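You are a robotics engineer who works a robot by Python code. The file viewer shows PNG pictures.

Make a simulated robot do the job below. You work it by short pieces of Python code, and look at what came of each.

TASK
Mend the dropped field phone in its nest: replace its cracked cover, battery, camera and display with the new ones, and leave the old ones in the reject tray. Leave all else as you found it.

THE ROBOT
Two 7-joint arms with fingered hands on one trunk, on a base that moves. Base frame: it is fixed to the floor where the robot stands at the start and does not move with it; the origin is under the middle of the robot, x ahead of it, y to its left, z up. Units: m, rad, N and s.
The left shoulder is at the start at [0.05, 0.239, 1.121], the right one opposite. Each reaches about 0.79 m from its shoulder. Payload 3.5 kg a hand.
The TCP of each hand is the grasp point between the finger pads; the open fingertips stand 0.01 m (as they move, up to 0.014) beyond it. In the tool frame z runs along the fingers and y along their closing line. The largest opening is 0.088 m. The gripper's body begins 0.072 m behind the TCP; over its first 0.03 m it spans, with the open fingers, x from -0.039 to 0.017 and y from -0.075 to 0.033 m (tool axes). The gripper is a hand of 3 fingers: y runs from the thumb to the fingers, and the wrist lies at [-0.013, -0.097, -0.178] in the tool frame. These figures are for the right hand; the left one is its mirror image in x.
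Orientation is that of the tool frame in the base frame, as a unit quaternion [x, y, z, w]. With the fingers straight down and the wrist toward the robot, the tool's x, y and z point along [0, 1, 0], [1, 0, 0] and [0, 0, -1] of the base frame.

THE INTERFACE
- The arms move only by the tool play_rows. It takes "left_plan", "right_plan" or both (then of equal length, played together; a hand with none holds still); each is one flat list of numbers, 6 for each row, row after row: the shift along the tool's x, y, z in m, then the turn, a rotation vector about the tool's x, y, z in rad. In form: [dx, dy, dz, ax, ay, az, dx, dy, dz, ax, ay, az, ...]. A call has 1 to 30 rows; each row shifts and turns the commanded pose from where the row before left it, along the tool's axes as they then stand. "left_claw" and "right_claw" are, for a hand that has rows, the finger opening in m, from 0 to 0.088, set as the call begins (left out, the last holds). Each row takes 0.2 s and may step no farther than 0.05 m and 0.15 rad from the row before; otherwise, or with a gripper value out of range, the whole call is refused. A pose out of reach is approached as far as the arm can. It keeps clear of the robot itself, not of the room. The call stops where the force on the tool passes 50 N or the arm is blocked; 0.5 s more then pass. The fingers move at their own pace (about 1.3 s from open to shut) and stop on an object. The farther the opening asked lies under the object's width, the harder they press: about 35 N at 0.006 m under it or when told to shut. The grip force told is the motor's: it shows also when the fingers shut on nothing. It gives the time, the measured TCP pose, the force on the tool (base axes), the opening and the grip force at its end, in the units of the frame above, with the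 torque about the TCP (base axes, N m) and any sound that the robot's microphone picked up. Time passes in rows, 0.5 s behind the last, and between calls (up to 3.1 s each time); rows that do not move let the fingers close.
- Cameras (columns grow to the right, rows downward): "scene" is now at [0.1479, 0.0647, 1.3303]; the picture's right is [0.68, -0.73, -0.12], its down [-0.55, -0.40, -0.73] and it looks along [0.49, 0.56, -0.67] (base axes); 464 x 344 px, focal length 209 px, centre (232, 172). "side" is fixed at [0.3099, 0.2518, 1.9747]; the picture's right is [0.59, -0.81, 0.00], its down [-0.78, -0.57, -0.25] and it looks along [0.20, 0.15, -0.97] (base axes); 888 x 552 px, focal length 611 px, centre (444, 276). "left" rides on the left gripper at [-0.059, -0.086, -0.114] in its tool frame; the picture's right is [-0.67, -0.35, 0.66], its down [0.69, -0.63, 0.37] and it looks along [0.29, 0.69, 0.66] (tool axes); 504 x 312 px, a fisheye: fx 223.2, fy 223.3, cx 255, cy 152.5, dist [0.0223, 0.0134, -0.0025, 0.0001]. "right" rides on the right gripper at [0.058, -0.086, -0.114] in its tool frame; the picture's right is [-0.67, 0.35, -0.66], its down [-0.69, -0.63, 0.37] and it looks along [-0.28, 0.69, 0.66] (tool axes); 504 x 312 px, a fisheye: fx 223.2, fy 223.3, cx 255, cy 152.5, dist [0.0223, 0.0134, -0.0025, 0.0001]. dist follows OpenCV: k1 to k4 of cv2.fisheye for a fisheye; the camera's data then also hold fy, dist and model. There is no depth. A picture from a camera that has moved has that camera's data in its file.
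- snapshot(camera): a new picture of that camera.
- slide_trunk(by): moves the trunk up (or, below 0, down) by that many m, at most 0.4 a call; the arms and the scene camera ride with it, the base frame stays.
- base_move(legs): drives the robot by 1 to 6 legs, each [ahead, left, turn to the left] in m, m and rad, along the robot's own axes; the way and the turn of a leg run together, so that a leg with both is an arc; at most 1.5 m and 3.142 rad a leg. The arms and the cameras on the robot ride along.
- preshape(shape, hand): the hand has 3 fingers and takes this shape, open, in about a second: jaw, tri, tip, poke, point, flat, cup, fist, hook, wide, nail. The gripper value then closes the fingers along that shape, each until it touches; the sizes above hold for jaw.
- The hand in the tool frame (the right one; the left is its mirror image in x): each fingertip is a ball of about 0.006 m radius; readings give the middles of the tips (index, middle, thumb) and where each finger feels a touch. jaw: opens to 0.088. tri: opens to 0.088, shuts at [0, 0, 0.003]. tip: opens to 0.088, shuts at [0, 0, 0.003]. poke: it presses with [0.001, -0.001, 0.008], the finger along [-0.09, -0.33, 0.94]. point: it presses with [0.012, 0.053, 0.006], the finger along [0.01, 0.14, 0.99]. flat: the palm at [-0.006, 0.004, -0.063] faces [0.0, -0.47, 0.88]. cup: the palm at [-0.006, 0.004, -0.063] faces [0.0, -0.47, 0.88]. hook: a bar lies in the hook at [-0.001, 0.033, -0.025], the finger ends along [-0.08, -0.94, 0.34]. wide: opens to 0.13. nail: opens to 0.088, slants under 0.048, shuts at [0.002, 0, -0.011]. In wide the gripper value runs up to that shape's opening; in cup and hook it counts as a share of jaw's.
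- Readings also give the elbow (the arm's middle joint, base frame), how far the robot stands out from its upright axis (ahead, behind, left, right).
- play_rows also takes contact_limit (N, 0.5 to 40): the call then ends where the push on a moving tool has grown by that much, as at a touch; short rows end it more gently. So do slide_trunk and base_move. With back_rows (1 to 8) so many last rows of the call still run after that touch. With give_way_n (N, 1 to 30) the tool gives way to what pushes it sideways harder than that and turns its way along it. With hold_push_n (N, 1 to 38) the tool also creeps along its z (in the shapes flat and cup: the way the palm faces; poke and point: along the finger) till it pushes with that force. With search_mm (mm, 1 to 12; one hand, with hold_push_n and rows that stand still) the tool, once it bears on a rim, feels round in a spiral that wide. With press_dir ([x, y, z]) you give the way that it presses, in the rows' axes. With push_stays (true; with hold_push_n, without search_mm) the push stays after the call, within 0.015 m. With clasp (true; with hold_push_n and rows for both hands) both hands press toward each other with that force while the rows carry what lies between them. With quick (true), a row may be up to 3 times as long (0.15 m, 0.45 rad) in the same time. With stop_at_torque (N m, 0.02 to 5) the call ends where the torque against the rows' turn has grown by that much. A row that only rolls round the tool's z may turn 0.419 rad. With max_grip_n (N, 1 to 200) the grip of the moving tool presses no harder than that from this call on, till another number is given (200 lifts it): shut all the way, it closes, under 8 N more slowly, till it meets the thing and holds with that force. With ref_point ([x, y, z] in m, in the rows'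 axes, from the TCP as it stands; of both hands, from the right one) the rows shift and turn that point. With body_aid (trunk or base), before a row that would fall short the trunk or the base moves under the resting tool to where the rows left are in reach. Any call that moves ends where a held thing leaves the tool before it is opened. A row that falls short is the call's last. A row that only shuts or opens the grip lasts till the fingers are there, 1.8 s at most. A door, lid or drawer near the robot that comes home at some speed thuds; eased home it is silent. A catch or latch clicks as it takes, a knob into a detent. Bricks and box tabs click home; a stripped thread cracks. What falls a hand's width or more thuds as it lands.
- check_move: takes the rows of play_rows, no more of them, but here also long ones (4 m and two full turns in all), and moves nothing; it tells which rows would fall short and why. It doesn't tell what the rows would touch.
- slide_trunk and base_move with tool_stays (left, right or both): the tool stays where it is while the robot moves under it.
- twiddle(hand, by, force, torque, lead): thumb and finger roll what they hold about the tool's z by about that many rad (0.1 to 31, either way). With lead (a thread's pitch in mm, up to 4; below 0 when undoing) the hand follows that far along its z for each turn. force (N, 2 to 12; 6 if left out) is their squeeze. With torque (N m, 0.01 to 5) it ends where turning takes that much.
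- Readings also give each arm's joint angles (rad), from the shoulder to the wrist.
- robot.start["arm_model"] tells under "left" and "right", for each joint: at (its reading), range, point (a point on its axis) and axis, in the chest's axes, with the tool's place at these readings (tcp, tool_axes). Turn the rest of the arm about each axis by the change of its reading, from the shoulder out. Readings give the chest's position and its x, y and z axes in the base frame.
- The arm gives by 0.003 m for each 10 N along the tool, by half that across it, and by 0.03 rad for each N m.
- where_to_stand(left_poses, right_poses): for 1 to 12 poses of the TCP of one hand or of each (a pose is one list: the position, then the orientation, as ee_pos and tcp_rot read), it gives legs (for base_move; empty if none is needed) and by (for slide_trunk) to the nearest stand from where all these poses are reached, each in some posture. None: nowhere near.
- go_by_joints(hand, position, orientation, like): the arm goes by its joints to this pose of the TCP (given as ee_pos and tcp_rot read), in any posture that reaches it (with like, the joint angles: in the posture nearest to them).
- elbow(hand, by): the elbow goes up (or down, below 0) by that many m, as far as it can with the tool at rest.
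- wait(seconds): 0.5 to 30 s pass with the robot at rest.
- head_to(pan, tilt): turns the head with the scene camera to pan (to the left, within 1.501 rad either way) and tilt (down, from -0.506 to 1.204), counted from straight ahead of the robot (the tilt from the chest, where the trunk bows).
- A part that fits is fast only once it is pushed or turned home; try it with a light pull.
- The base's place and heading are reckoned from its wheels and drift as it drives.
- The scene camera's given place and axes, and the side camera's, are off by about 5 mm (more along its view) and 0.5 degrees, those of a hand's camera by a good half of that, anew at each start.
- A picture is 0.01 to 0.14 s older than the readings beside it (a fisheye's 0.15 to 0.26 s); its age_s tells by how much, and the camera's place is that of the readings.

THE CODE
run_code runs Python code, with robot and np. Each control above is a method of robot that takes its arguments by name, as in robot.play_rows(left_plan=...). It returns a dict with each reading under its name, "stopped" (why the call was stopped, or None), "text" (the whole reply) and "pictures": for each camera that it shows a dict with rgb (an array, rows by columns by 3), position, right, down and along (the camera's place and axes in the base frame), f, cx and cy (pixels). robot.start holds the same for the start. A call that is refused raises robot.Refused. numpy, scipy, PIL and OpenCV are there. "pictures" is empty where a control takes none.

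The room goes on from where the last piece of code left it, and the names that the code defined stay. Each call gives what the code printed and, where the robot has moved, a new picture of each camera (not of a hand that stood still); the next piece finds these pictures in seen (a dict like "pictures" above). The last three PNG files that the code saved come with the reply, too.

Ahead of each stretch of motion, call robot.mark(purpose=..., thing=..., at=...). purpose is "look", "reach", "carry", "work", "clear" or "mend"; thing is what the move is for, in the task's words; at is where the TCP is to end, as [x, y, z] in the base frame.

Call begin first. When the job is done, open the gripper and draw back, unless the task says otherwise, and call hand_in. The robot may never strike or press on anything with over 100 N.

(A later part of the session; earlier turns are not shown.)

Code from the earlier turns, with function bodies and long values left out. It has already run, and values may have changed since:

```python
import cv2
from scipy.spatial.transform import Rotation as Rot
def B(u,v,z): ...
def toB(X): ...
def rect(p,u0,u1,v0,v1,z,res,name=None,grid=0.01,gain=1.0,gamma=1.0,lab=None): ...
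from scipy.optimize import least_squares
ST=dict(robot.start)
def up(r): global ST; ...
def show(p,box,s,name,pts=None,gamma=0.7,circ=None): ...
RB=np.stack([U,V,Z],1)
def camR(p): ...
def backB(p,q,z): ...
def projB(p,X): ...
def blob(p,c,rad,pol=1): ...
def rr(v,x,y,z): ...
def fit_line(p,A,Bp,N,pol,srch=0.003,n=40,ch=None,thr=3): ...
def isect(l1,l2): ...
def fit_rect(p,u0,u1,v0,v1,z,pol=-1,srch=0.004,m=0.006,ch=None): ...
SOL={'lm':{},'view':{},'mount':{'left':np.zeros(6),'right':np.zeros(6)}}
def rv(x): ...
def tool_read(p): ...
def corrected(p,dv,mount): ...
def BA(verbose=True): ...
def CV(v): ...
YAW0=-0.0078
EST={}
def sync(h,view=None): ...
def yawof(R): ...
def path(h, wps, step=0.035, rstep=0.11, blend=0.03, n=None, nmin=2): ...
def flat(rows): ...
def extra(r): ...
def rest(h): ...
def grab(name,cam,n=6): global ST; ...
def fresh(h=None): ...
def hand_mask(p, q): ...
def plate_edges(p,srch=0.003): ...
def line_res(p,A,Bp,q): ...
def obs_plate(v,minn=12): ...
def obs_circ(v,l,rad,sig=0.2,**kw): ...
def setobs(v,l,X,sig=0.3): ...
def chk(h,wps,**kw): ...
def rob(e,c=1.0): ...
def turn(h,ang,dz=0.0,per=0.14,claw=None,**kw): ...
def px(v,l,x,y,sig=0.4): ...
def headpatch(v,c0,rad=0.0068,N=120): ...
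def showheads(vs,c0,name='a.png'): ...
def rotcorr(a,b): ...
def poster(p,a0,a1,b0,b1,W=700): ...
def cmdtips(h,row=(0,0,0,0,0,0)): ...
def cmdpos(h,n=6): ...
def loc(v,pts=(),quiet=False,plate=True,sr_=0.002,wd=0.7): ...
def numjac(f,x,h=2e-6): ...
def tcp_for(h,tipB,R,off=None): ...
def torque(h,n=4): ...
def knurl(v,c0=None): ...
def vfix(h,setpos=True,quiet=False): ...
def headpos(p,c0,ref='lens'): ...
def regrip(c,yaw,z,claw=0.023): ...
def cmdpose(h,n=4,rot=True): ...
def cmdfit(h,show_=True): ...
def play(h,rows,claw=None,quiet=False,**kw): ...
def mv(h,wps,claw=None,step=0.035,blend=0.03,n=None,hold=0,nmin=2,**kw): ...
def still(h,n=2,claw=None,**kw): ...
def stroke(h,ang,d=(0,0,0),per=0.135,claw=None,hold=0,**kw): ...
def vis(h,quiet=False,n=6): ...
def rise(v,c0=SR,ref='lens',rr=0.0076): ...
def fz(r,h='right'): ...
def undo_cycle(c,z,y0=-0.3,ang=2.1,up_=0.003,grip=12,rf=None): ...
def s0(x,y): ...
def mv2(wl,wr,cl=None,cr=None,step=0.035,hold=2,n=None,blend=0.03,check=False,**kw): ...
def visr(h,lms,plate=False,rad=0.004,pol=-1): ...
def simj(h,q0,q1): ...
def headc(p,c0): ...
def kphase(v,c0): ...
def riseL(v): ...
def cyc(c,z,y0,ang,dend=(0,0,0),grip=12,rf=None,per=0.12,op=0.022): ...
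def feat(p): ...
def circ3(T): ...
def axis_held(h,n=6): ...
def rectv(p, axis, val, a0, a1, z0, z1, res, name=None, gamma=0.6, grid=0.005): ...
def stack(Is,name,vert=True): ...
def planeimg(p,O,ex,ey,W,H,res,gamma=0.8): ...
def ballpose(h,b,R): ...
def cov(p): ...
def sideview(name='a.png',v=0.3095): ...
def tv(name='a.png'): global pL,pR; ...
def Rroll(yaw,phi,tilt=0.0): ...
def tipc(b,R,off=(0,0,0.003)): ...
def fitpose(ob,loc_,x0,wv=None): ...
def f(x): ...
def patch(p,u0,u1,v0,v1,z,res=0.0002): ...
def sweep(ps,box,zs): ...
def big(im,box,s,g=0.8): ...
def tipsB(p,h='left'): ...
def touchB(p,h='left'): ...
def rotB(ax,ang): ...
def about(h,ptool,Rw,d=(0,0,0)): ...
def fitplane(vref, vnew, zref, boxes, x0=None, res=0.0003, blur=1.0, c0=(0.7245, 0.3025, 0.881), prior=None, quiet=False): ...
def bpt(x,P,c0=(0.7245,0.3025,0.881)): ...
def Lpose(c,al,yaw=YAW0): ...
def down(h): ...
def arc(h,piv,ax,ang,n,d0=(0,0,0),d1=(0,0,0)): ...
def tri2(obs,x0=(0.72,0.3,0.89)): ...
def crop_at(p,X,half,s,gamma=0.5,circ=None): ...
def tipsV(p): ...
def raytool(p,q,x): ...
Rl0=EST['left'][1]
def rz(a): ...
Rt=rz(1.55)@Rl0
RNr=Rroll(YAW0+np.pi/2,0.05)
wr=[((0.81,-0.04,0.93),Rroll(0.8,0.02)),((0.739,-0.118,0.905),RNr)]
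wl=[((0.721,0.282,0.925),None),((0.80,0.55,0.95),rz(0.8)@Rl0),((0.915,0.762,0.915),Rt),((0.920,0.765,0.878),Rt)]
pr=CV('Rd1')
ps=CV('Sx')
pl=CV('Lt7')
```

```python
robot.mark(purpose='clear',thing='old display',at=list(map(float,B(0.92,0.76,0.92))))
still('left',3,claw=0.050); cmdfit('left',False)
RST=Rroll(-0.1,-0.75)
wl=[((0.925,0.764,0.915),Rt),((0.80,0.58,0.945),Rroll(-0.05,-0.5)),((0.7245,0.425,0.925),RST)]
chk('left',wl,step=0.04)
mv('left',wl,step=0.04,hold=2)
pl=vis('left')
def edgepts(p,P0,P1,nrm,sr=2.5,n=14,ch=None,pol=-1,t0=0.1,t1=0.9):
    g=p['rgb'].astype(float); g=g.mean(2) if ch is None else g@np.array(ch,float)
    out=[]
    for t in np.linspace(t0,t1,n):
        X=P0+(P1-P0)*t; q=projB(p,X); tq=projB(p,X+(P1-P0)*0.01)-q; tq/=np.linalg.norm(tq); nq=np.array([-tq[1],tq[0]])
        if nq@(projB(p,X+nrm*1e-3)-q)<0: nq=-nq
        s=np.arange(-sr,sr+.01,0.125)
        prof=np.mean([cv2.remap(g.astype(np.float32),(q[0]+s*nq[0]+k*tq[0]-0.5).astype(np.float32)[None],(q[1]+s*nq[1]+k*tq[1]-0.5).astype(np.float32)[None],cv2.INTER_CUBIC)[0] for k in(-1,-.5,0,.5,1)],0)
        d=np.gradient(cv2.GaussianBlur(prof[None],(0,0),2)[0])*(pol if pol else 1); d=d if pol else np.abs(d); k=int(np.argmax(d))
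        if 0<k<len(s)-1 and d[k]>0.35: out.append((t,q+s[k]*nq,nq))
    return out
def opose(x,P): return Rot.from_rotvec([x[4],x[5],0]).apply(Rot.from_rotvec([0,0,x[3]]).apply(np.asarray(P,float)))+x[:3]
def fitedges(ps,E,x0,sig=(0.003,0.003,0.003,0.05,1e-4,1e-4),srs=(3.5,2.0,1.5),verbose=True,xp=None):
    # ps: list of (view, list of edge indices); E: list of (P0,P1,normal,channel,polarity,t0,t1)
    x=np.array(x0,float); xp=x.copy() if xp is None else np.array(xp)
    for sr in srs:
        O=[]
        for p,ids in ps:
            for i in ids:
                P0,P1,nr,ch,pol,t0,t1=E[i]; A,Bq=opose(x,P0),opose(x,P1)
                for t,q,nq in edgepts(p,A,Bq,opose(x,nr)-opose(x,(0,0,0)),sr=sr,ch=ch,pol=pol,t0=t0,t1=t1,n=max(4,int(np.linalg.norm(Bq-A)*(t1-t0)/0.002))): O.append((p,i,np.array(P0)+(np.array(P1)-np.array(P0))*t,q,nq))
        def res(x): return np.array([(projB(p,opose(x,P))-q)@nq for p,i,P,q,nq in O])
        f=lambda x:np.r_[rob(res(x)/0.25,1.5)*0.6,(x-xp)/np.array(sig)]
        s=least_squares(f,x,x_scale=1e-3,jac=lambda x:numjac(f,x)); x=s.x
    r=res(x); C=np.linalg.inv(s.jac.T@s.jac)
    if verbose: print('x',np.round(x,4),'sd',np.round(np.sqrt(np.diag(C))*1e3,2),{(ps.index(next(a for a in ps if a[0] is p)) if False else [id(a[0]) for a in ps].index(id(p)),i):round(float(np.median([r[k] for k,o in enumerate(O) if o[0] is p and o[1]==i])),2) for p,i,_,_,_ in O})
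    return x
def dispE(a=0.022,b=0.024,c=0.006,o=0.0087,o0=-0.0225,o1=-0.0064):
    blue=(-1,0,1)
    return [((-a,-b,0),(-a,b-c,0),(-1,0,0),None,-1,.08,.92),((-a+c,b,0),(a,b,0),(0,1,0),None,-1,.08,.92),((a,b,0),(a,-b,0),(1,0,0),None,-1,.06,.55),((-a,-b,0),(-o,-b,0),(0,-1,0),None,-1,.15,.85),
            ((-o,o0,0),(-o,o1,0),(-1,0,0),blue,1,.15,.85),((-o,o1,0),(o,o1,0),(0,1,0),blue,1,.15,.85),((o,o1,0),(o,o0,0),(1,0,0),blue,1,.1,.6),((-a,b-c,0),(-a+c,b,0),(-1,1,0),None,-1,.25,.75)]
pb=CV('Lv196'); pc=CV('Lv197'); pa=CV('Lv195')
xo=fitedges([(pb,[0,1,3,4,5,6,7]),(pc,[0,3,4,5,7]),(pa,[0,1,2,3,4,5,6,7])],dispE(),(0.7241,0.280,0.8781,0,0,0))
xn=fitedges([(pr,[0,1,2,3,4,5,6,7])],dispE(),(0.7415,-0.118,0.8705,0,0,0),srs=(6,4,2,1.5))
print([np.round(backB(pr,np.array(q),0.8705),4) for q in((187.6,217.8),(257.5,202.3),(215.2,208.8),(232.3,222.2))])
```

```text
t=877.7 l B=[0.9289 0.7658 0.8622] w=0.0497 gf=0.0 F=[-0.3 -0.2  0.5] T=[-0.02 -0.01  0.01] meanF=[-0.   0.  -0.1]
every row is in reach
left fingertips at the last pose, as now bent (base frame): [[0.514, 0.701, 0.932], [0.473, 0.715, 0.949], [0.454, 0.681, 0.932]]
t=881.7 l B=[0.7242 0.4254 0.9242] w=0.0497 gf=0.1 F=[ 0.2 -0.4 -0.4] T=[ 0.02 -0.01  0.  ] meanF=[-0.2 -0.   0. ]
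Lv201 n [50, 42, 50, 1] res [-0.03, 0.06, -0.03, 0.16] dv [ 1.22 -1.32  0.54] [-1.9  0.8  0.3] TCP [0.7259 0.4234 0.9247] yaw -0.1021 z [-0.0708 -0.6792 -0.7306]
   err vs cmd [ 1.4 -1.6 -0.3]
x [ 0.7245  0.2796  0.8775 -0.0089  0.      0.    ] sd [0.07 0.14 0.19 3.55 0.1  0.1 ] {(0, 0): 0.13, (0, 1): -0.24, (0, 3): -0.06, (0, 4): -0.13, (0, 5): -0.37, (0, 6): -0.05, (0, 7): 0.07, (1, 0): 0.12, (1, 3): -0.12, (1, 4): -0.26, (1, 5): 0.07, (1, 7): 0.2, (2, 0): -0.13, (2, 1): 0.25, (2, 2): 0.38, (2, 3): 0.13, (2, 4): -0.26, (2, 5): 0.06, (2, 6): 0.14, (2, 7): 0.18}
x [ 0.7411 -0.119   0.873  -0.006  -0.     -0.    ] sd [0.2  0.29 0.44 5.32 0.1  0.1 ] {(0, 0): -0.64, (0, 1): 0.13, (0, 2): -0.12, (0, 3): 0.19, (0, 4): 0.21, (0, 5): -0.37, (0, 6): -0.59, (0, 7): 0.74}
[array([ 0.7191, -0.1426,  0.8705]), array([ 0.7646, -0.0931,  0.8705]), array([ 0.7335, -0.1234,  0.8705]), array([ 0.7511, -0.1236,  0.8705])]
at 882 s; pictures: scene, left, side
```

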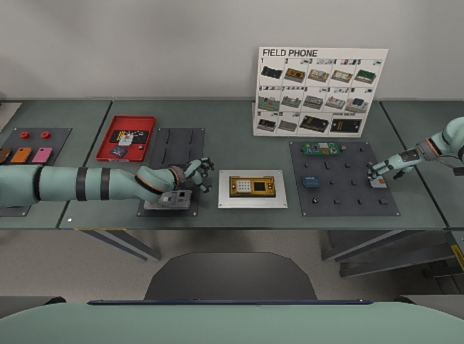

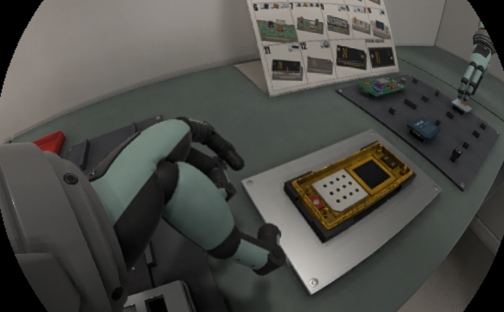

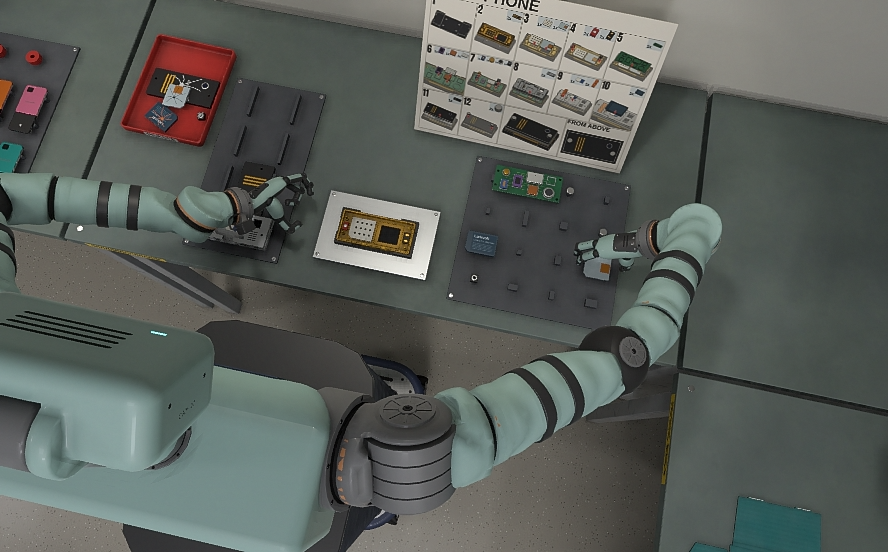

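```python
robot.mark(purpose='reach',thing='new display',at=list(map(float,B(0.7373,-0.119,0.866))))
r=up(robot.preshape(shape='nail',hand='right')); cmdfit('right')
mv('right',((0.7378,-0.1205,0.8745),RNr),claw=0.0485,step=0.007,hold=4,max_grip_n=8)
grab('Rd2','right',8); SOL['view']['Rd2']=np.zeros(6); pr2=CV('Rd2'); print(toB(pr2['tp']),yawof(pr2['tR']),toB(pr2['tR'][:,2]),np.round(tipsB(pr2,'right'),4))
show(pr2,(180,130,300,260),9,'a.png',gamma=0.7,circ=[(RB@t,0.006) for t in tipsB(pr2,'right')])
```

```text
cmd right [ 0.7381 -0.1177  0.9044] yaw 1.5576 z [-0.0471  0.0048 -0.9989] rms 0.37
t=886.5 r B=[ 0.7374 -0.1215  0.874 ] w=0.0482 gf=0.0 F=[ 0.1 -0.1  0.2] T=[-0.02 -0.02  0.  ] meanF=[ 0.1  0.  -0.1]
[ 0.7368 -0.1221  0.8744] 1.5657453306452238 [-0.0484 -0.0018 -0.9989] [[ 0.7372 -0.0921  0.8852]
 [ 0.7459 -0.1252  0.914 ]
 [ 0.7361 -0.1535  0.8853]]
at 887 s; pictures: scene, right, side, a.png
```

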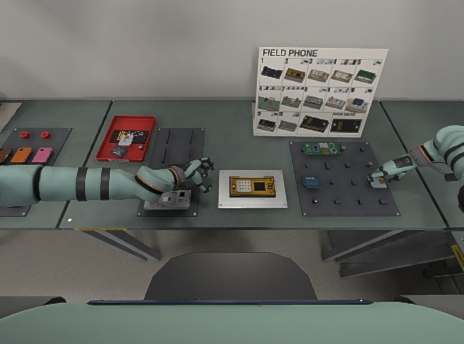

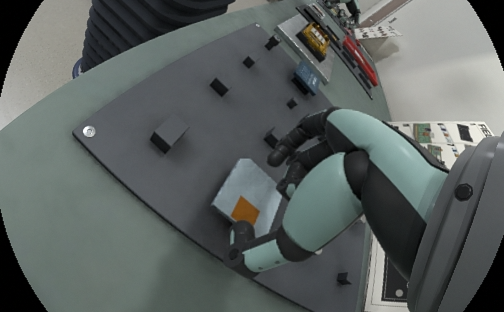

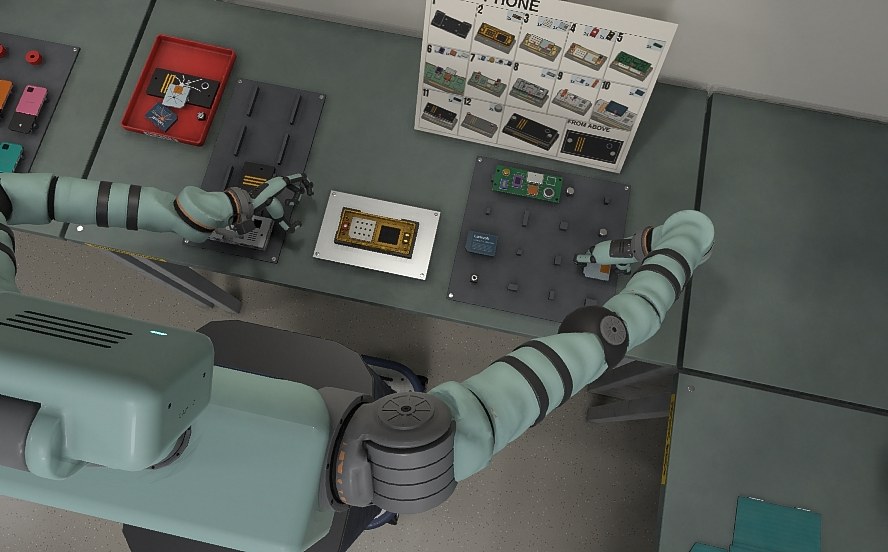

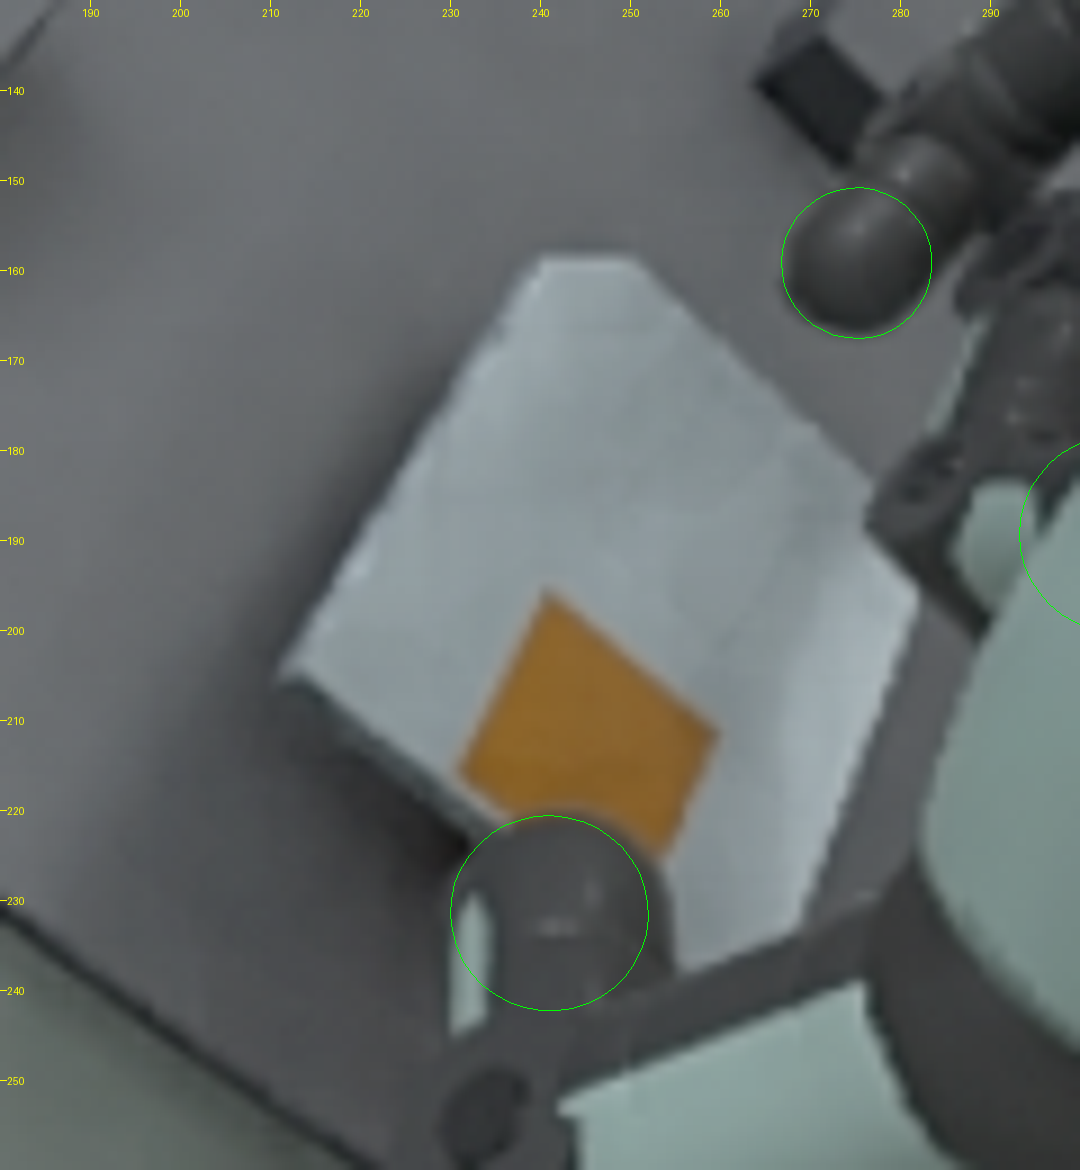

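```python
def dispE2(t=0.003,a=0.022,b=0.024,c=0.006,o=0.0087,o0=-0.0224,o1=-0.0063):
    blue=(-1,0,1)
    return [((-a,-b,-t),(-a,b-c,-t),(-1,0,0),None,-1,.08,.7),((-a+c,b,0),(a,b,0),(0,1,0),None,-1,.08,.6),((a,b,0),(a,-b,0),(1,0,0),None,-1,.06,.65),((-a,-b,0),(-o,-b,0),(0,-1,0),None,-1,.2,.95),
            ((-o,o0,0),(-o,o1,0),(-1,0,0),blue,1,.15,.85),((-o,o1,0),(o,o1,0),(0,1,0),blue,1,.15,.85),((o,o1,0),(o,o0,0),(1,0,0),blue,1,.1,.6),((-a,b-c,0),(-a+c,b,0),(-1,1,0),None,-1,.25,.75),
            ((-a,-b,-t),(-o,-b,-t),(0,-1,0),None,-1,.3,.95)]
for p in (pr,pr2):
    for ids in ([1,2,3,4,5,6,7],[1,2,3,7],[4,5,6,1,2]):
        x=fitedges([(p,ids)],dispE2(),(0.7411,-0.119,0.872,0,0,0),srs=(5,3,2,1.5),sig=(0.005,0.005,0.005,0.05,1e-4,1e-4))
x=fitedges([(pr2,[1,2,3,4,5,6,7])],dispE2(),(0.7411,-0.119,0.872,0,0,0),srs=(5,3,2,1.5),sig=(0.005,0.005,0.005,0.05,1e-4,1e-4))
I1=rectv(pr2,'v',x[1]-0.024,0.712,0.74,x[2]-0.007,x[2]+0.004,0.00003,gamma=0.5,grid=0.001)
I2=rectv(pr2,'u',x[0]-0.022,-0.15,-0.11,x[2]-0.007,x[2]+0.004,0.00004,gamma=0.5,grid=0.001)
stack([I1,I2],'a.png')
rect(pr2,0.712,0.770,-0.15,-0.088,x[2],0.00007,'b.png',grid=0.005,gamma=0.7)
```

```text
x [ 0.7418 -0.1183  0.872  -0.0044 -0.     -0.    ] sd [0.25 0.31 0.5  6.38 0.1  0.1 ] {(0, 1): -0.03, (0, 2): 0.04, (0, 3): -0.14, (0, 4): -0.26, (0, 5): -0.19, (0, 6): -0.38, (0, 7): 0.33}
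x [ 0.7419 -0.1184  0.8719 -0.0027  0.      0.    ] sd [ 0.39  0.43  0.61 11.63  0.1   0.1 ] {(0, 1): -0.04, (0, 2): 0.06, (0, 3): -0.1, (0, 7): 0.26}
x [ 0.7418 -0.1182  0.8718 -0.0076 -0.     -0.    ] sd [0.45 0.57 0.91 8.94 0.1  0.1 ] {(0, 4): -0.22, (0, 5): -0.07, (0, 6): -0.52, (0, 1): -0.0, (0, 2): 0.06}
x [ 0.7411 -0.1196  0.8716 -0.003  -0.     -0.    ] sd [0.22 0.29 0.35 6.31 0.1  0.1 ] {(0, 1): 0.01, (0, 2): 0.01, (0, 3): -0.13, (0, 4): -0.25, (0, 5): -0.31, (0, 6): -0.37, (0, 7): 0.13}
x [ 0.7412 -0.1196  0.8715 -0.0052  0.      0.    ] sd [ 0.31  0.41  0.42 11.27  0.1   0.1 ] {(0, 1): -0.03, (0, 2): 0.0, (0, 3): -0.02, (0, 7): 0.06}
x [ 0.7413 -0.1192  0.8713 -0.0079 -0.     -0.    ] sd [0.45 0.57 0.7  9.13 0.1  0.1 ] {(0, 4): -0.22, (0, 5): -0.1, (0, 6): -0.5, (0, 1): 0.11, (0, 2): -0.03}
x [ 0.7411 -0.1196  0.8716 -0.003  -0.     -0.    ] sd [0.22 0.29 0.35 6.31 0.1  0.1 ] {(0, 1): 0.01, (0, 2): 0.01, (0, 3): -0.13, (0, 4): -0.25, (0, 5): -0.31, (0, 6): -0.37, (0, 7): 0.13}
at 887 s; pictures: a.png, b.png
```

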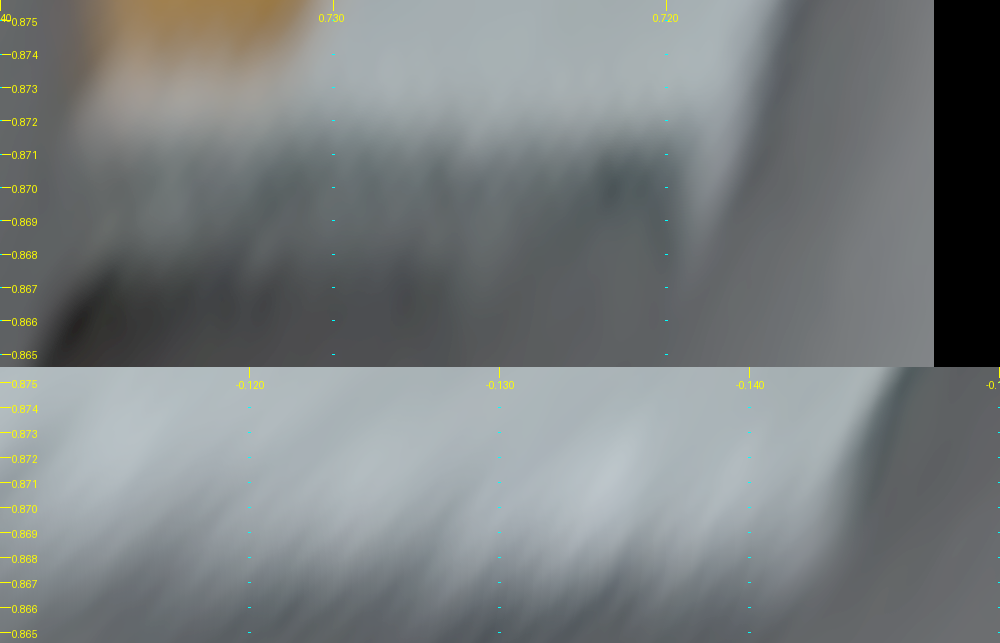

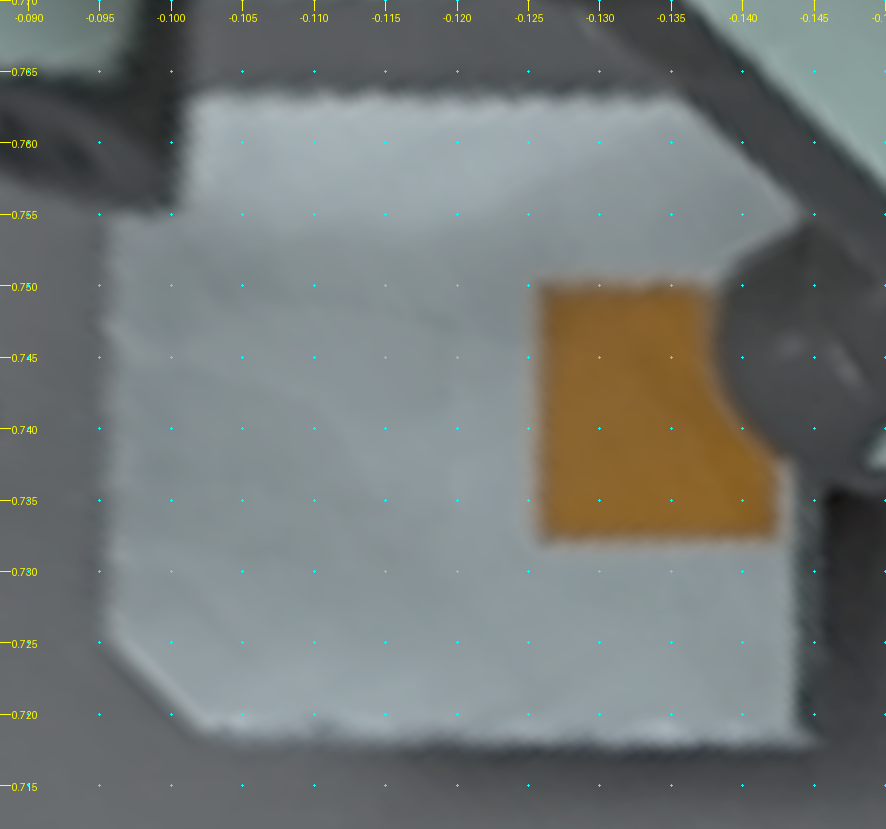

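```python
cmdfit('right',False)
Rn=rotB((1,0,0),-0.014)@EST['right'][1] if True else None
tg=EST['right'][0]+np.array([0.0010,0.0029,-0.0102])
chk('right',[(EST['right'][0]+np.array([0.001,0.0029,-0.003]),Rn),(tg,Rn)],step=0.003,blend=0.003)
mv('right',[(EST['right'][0]+np.array([0.001,0.0029,-0.003]),Rn),(tg,Rn)],step=0.003,blend=0.003,hold=3)
grab('Rd3','right',8); SOL['view']['Rd3']=np.zeros(6); pr3=CV('Rd3'); print(toB(pr3['tp']),yawof(pr3['tR']),toB(pr3['tR'][:,2]),np.round(tipsB(pr3,'right'),4))
def dispE3(**k):
    E=dispE2(t=0.004,o=0.009,o0=-0.0227,o1=-0.006); return E
x=fitedges([(pr3,[1,2,3,4,5,6,7])],dispE3(),(0.7411,-0.1196,0.8715,0,0,0),srs=(3,2,1.5),sig=(0.005,0.005,0.005,0.05,1e-4,1e-4))
show(pr3,(190,130,310,260),9,'a.png',gamma=0.7,circ=[(RB@t,0.006) for t in tipsB(pr3,'right')])
```

```text
every row is in reach
right fingertips at the last pose, as now bent (base frame): [[0.711, 0.223, 0.875], [0.732, 0.197, 0.904], [0.734, 0.167, 0.876]]
t=888.6 r B=[ 0.7377 -0.1184  0.8657] w=0.0482 gf=0.0 F=[-0.6 -0.2  0.2] T=[0.   0.   0.02] meanF=[ 0.5 -0.2  0. ]
[ 0.738  -0.1185  0.8657] 1.5658164763433662 [-0.0511 -0.0147 -0.9986] [[ 0.7385 -0.0883  0.8761]
 [ 0.7472 -0.121   0.9053]
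 [ 0.7374 -0.1497  0.877 ]]
x [ 0.7411 -0.1197  0.8718 -0.0043  0.     -0.    ] sd [0.18 0.25 0.3  6.14 0.1  0.1 ] {(0, 1): -0.08, (0, 2): -0.04, (0, 3): -0.07, (0, 4): 0.08, (0, 5): -0.08, (0, 6): 0.16, (0, 7): 0.05}
at 889 s; pictures: scene, right, side, a.png
```

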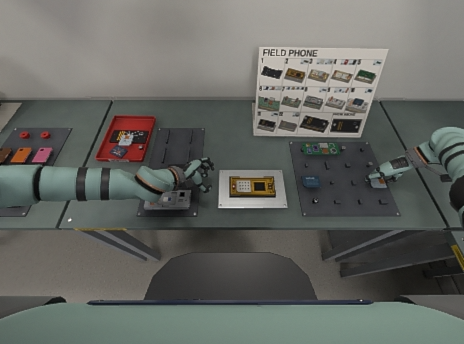

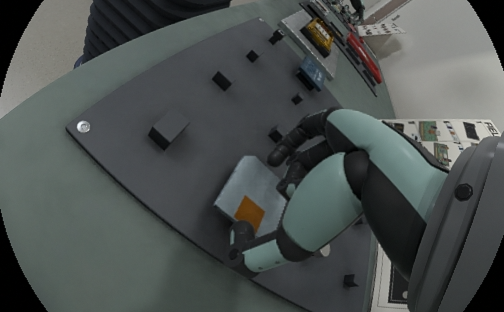

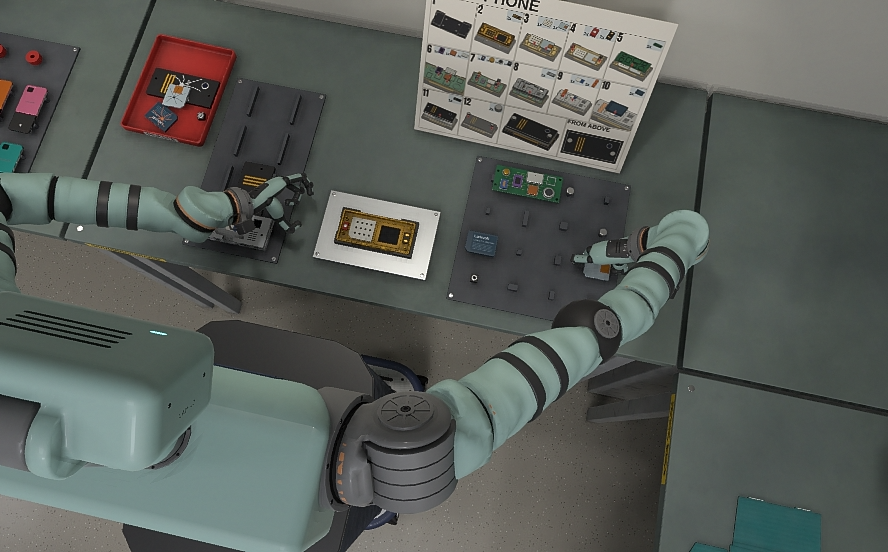

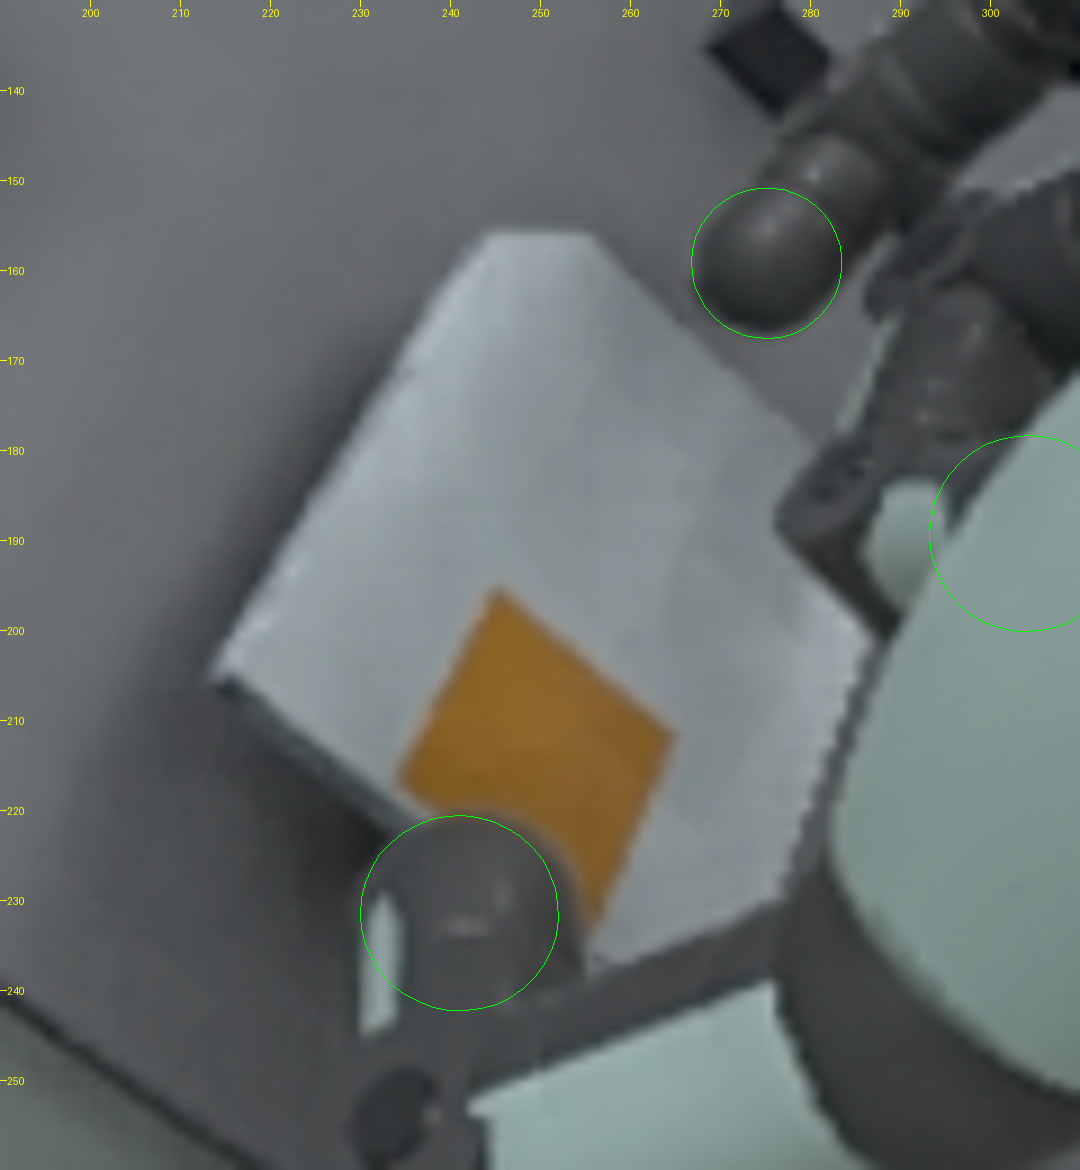

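```python
cmdfit('right',False)
mv('right',(EST['right'][0]+np.array([-0.0002,-0.0004,-0.0006]),None),n=1,hold=5,claw=0.038,max_grip_n=8)
grab('Rd4','right',8); SOL['view']['Rd4']=np.zeros(6); pr4=CV('Rd4'); print(toB(pr4['tp']),np.round(tipsB(pr4,'right'),4),touchB(pr4,'right'))
x=fitedges([(pr4,[1,2,3,4,5,6,7])],dispE3(),(0.7411,-0.1196,0.8715,0,0,0),srs=(3,2,1.5),sig=(0.005,0.005,0.005,0.05,0.02,0.02))
show(pr4,(190,130,310,260),9,'a.png',gamma=0.7,circ=[(RB@t,0.006) for t in tipsB(pr4,'right')])
```

```text
t=890.5 r B=[ 0.7376 -0.1188  0.8655] w=0.0419 gf=8.2 F=[ 0.5 -0.2  2.4] T=[ 0.02  0.01 -0.01] meanF=[-0.1 -0.2  2. ]
    right_touch: [[-0.0018, 0.0244, -0.0059], -, [-0.0017, -0.0242, -0.0047]] tips [[0.001, 0.0268, -0.0113], [-0.0067, -0.0023, -0.0489], [0.0012, -0.0281, -0.0114]]
[ 0.738  -0.1189  0.8655] [[ 0.7377 -0.0919  0.8764]
 [ 0.7472 -0.1205  0.914 ]
 [ 0.7372 -0.1468  0.8773]] [array([ 0.7402, -0.0944,  0.8709]), None, array([ 0.7398, -0.143 ,  0.8704])]
x [ 0.7418 -0.1184  0.8715  0.0092  0.0034  0.0103] sd [0.32 0.47 0.56 6.43 8.47 8.91] {(0, 1): -0.0, (0, 2): 0.04, (0, 3): -0.0, (0, 4): -0.02, (0, 5): -0.01, (0, 6): -0.05, (0, 7): 0.01}
at 891 s; pictures: scene, right, side, a.png
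```

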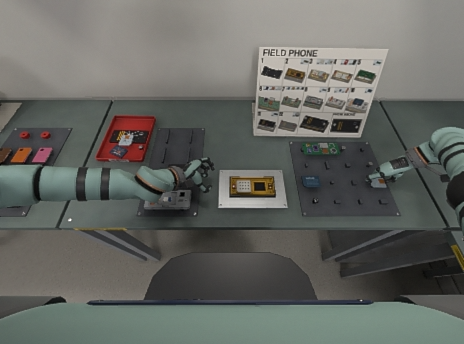

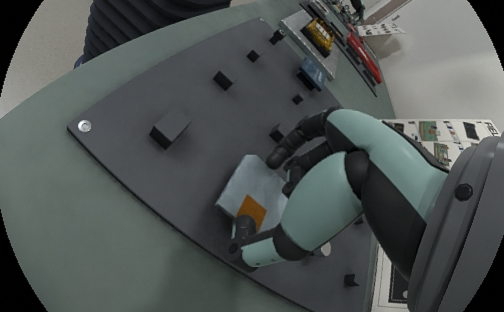

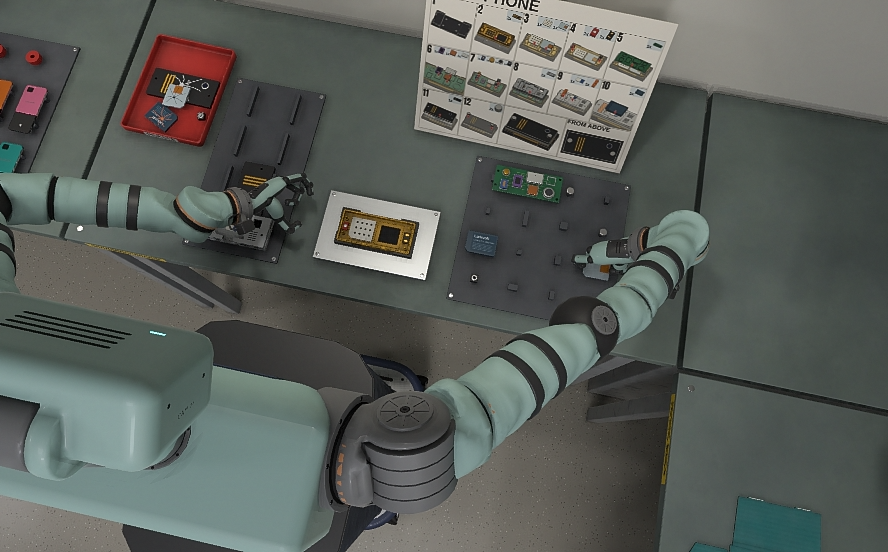

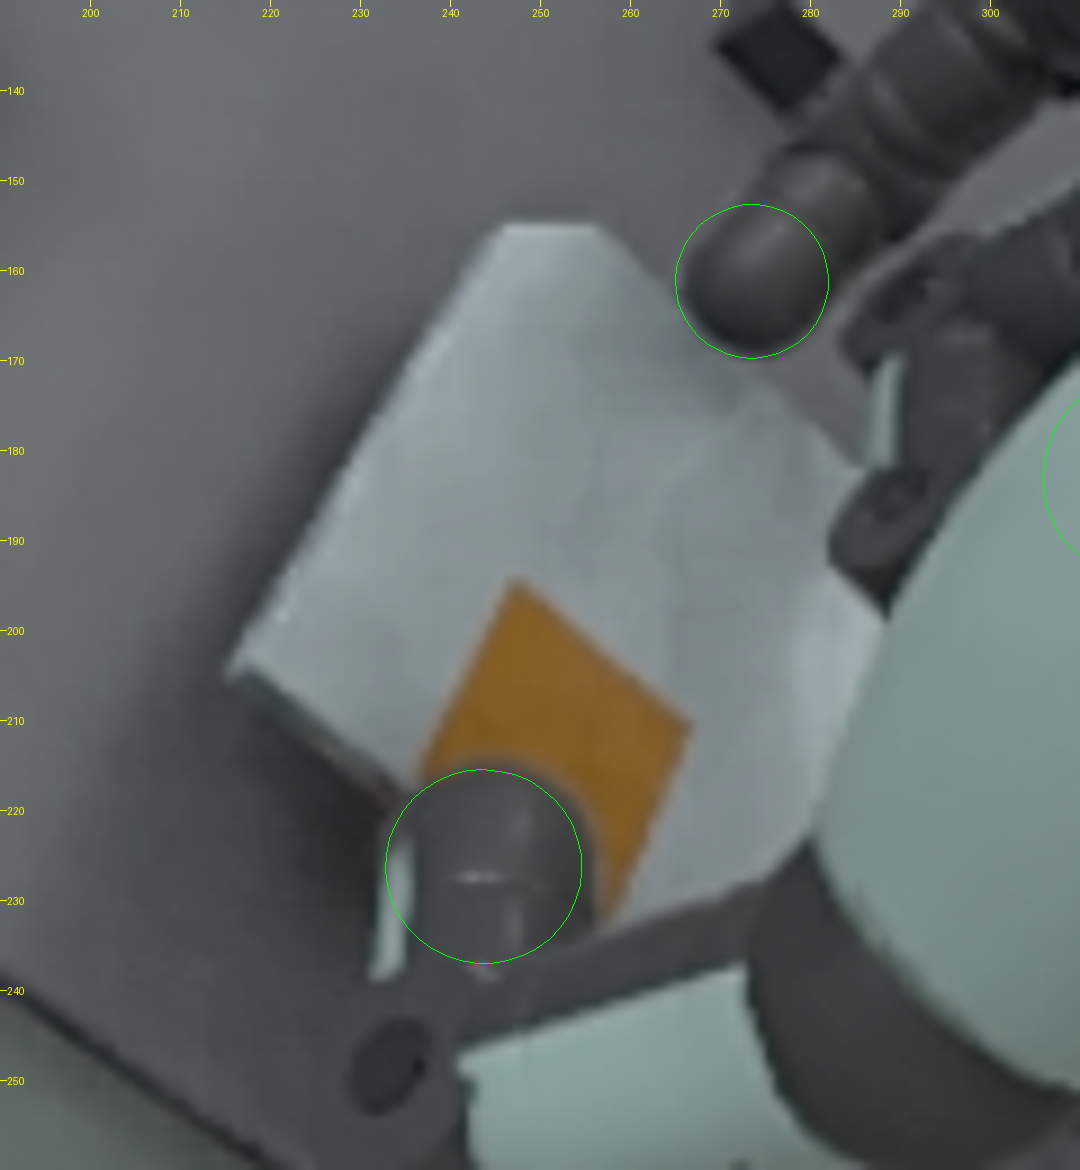

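```python
cmdfit('right',False)
robot.mark(purpose='carry',thing='new display',at=list(map(float,B(0.7205,0.279,0.873))))
p0=EST['right'][0].copy(); Rg=EST['right'][1].copy()
r=mv('right',(p0+np.array([0,0,0.010]),None),n=4,hold=1)
grab('Rd5','right',6); SOL['view']['Rd5']=np.zeros(6); pr5=CV('Rd5')
x5=fitedges([(pr5,[1,2,3,4,5,6,7])],dispE3(),np.r_[x[:3]+toB(pr5['tp'])-toB(pr4['tp']),x[3:]],srs=(3,2,1.5),sig=(0.005,0.005,0.005,0.05,0.05,0.05))
ok=r['right_grip_width']>0.0405 and abs(x5[4])<0.1 and abs(x5[5])<0.15
if ok:
    Rg2=rotB((0,0,1),-0.009-x5[3])@Rg
    wps=[((0.737,-0.10,0.905),Rg),((0.728,0.10,0.92),Rg2),((0.7208,0.265,0.908),Rg2),((0.7208,0.279,0.8865),Rg2)]
    chk('right',wps,step=0.026)
    mv('right',wps,step=0.026,blend=0.03,hold=3)
    pr=vis('right'); pl=vis('left')
    show(pr,(170,100,340,290),6,'a.png',gamma=0.6); show(pl,(320,110,440,230),9,'b.png',gamma=0.6)
```

```text
t=891.6 r B=[ 0.7383 -0.1189  0.8733] w=0.0418 gf=7.3 F=[ 0.7 -0.6 -1.1] T=[-0.02 -0.02  0.05]
    right_touch: [[-0.0027, 0.0241, -0.0043], -, [-0.0012, -0.0238, -0.0047]] tips [[-0.0006, 0.0271, -0.0103], [-0.0076, -0.0018, -0.0502], [0.0012, -0.0281, -0.0114]]
x [ 0.7428 -0.1177  0.8787  0.0112  0.0089 -0.0197] sd [ 0.36  0.52  0.65  6.49  9.89 10.19] {(0, 1): -0.09, (0, 2): 0.13, (0, 3): -0.01, (0, 4): -0.15, (0, 5): -0.04, (0, 6): -0.45, (0, 7): 0.05}
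every row is in reach
right fingertips at the last pose, as now bent (base frame): [[0.533, 0.575, 0.896], [0.552, 0.552, 0.936], [0.553, 0.525, 0.898]]
t=896.7 r B=[0.7201 0.2796 0.8867] w=0.0413 gf=7.8 F=[-0.3  0.1  0.4] T=[ 0.01 -0.01  0.  ] meanF=[ 0.2 -0.1  0. ]
    right_touch: [[-0.0033, 0.0238, -0.0044], -, [-0.0028, -0.0243, -0.0041]] tips [[0.001, 0.027, -0.0102], [-0.0076, -0.0018, -0.0502], [0.0012, -0.0281, -0.0114]]
Rv202 n [50, 8, 18, 30] res [0.03, -0.14, 0.06, -0.03] dv [-0.66  2.26  0.46] [-1.5 -0.9 -2.7] TCP [0.7199 0.2821 0.8869] yaw 1.5387 z [-0.0517 -0.0135 -0.9985]
   err vs cmd [-0.9  3.1  0.4]
Lv203 n [50, 38, 33, 1] res [-0.02, 0.04, -0.04, 0.28] dv [ 0.9  -0.46 -0.39] [ 0.2  0.8 -0.4] TCP [0.7266 0.4254 0.9238] yaw -0.1018 z [-0.0698 -0.6799 -0.73  ]
   err vs cmd [ 2.1  0.4 -1.2]
at 897 s; pictures: scene, right, side, a.png, b.png
```

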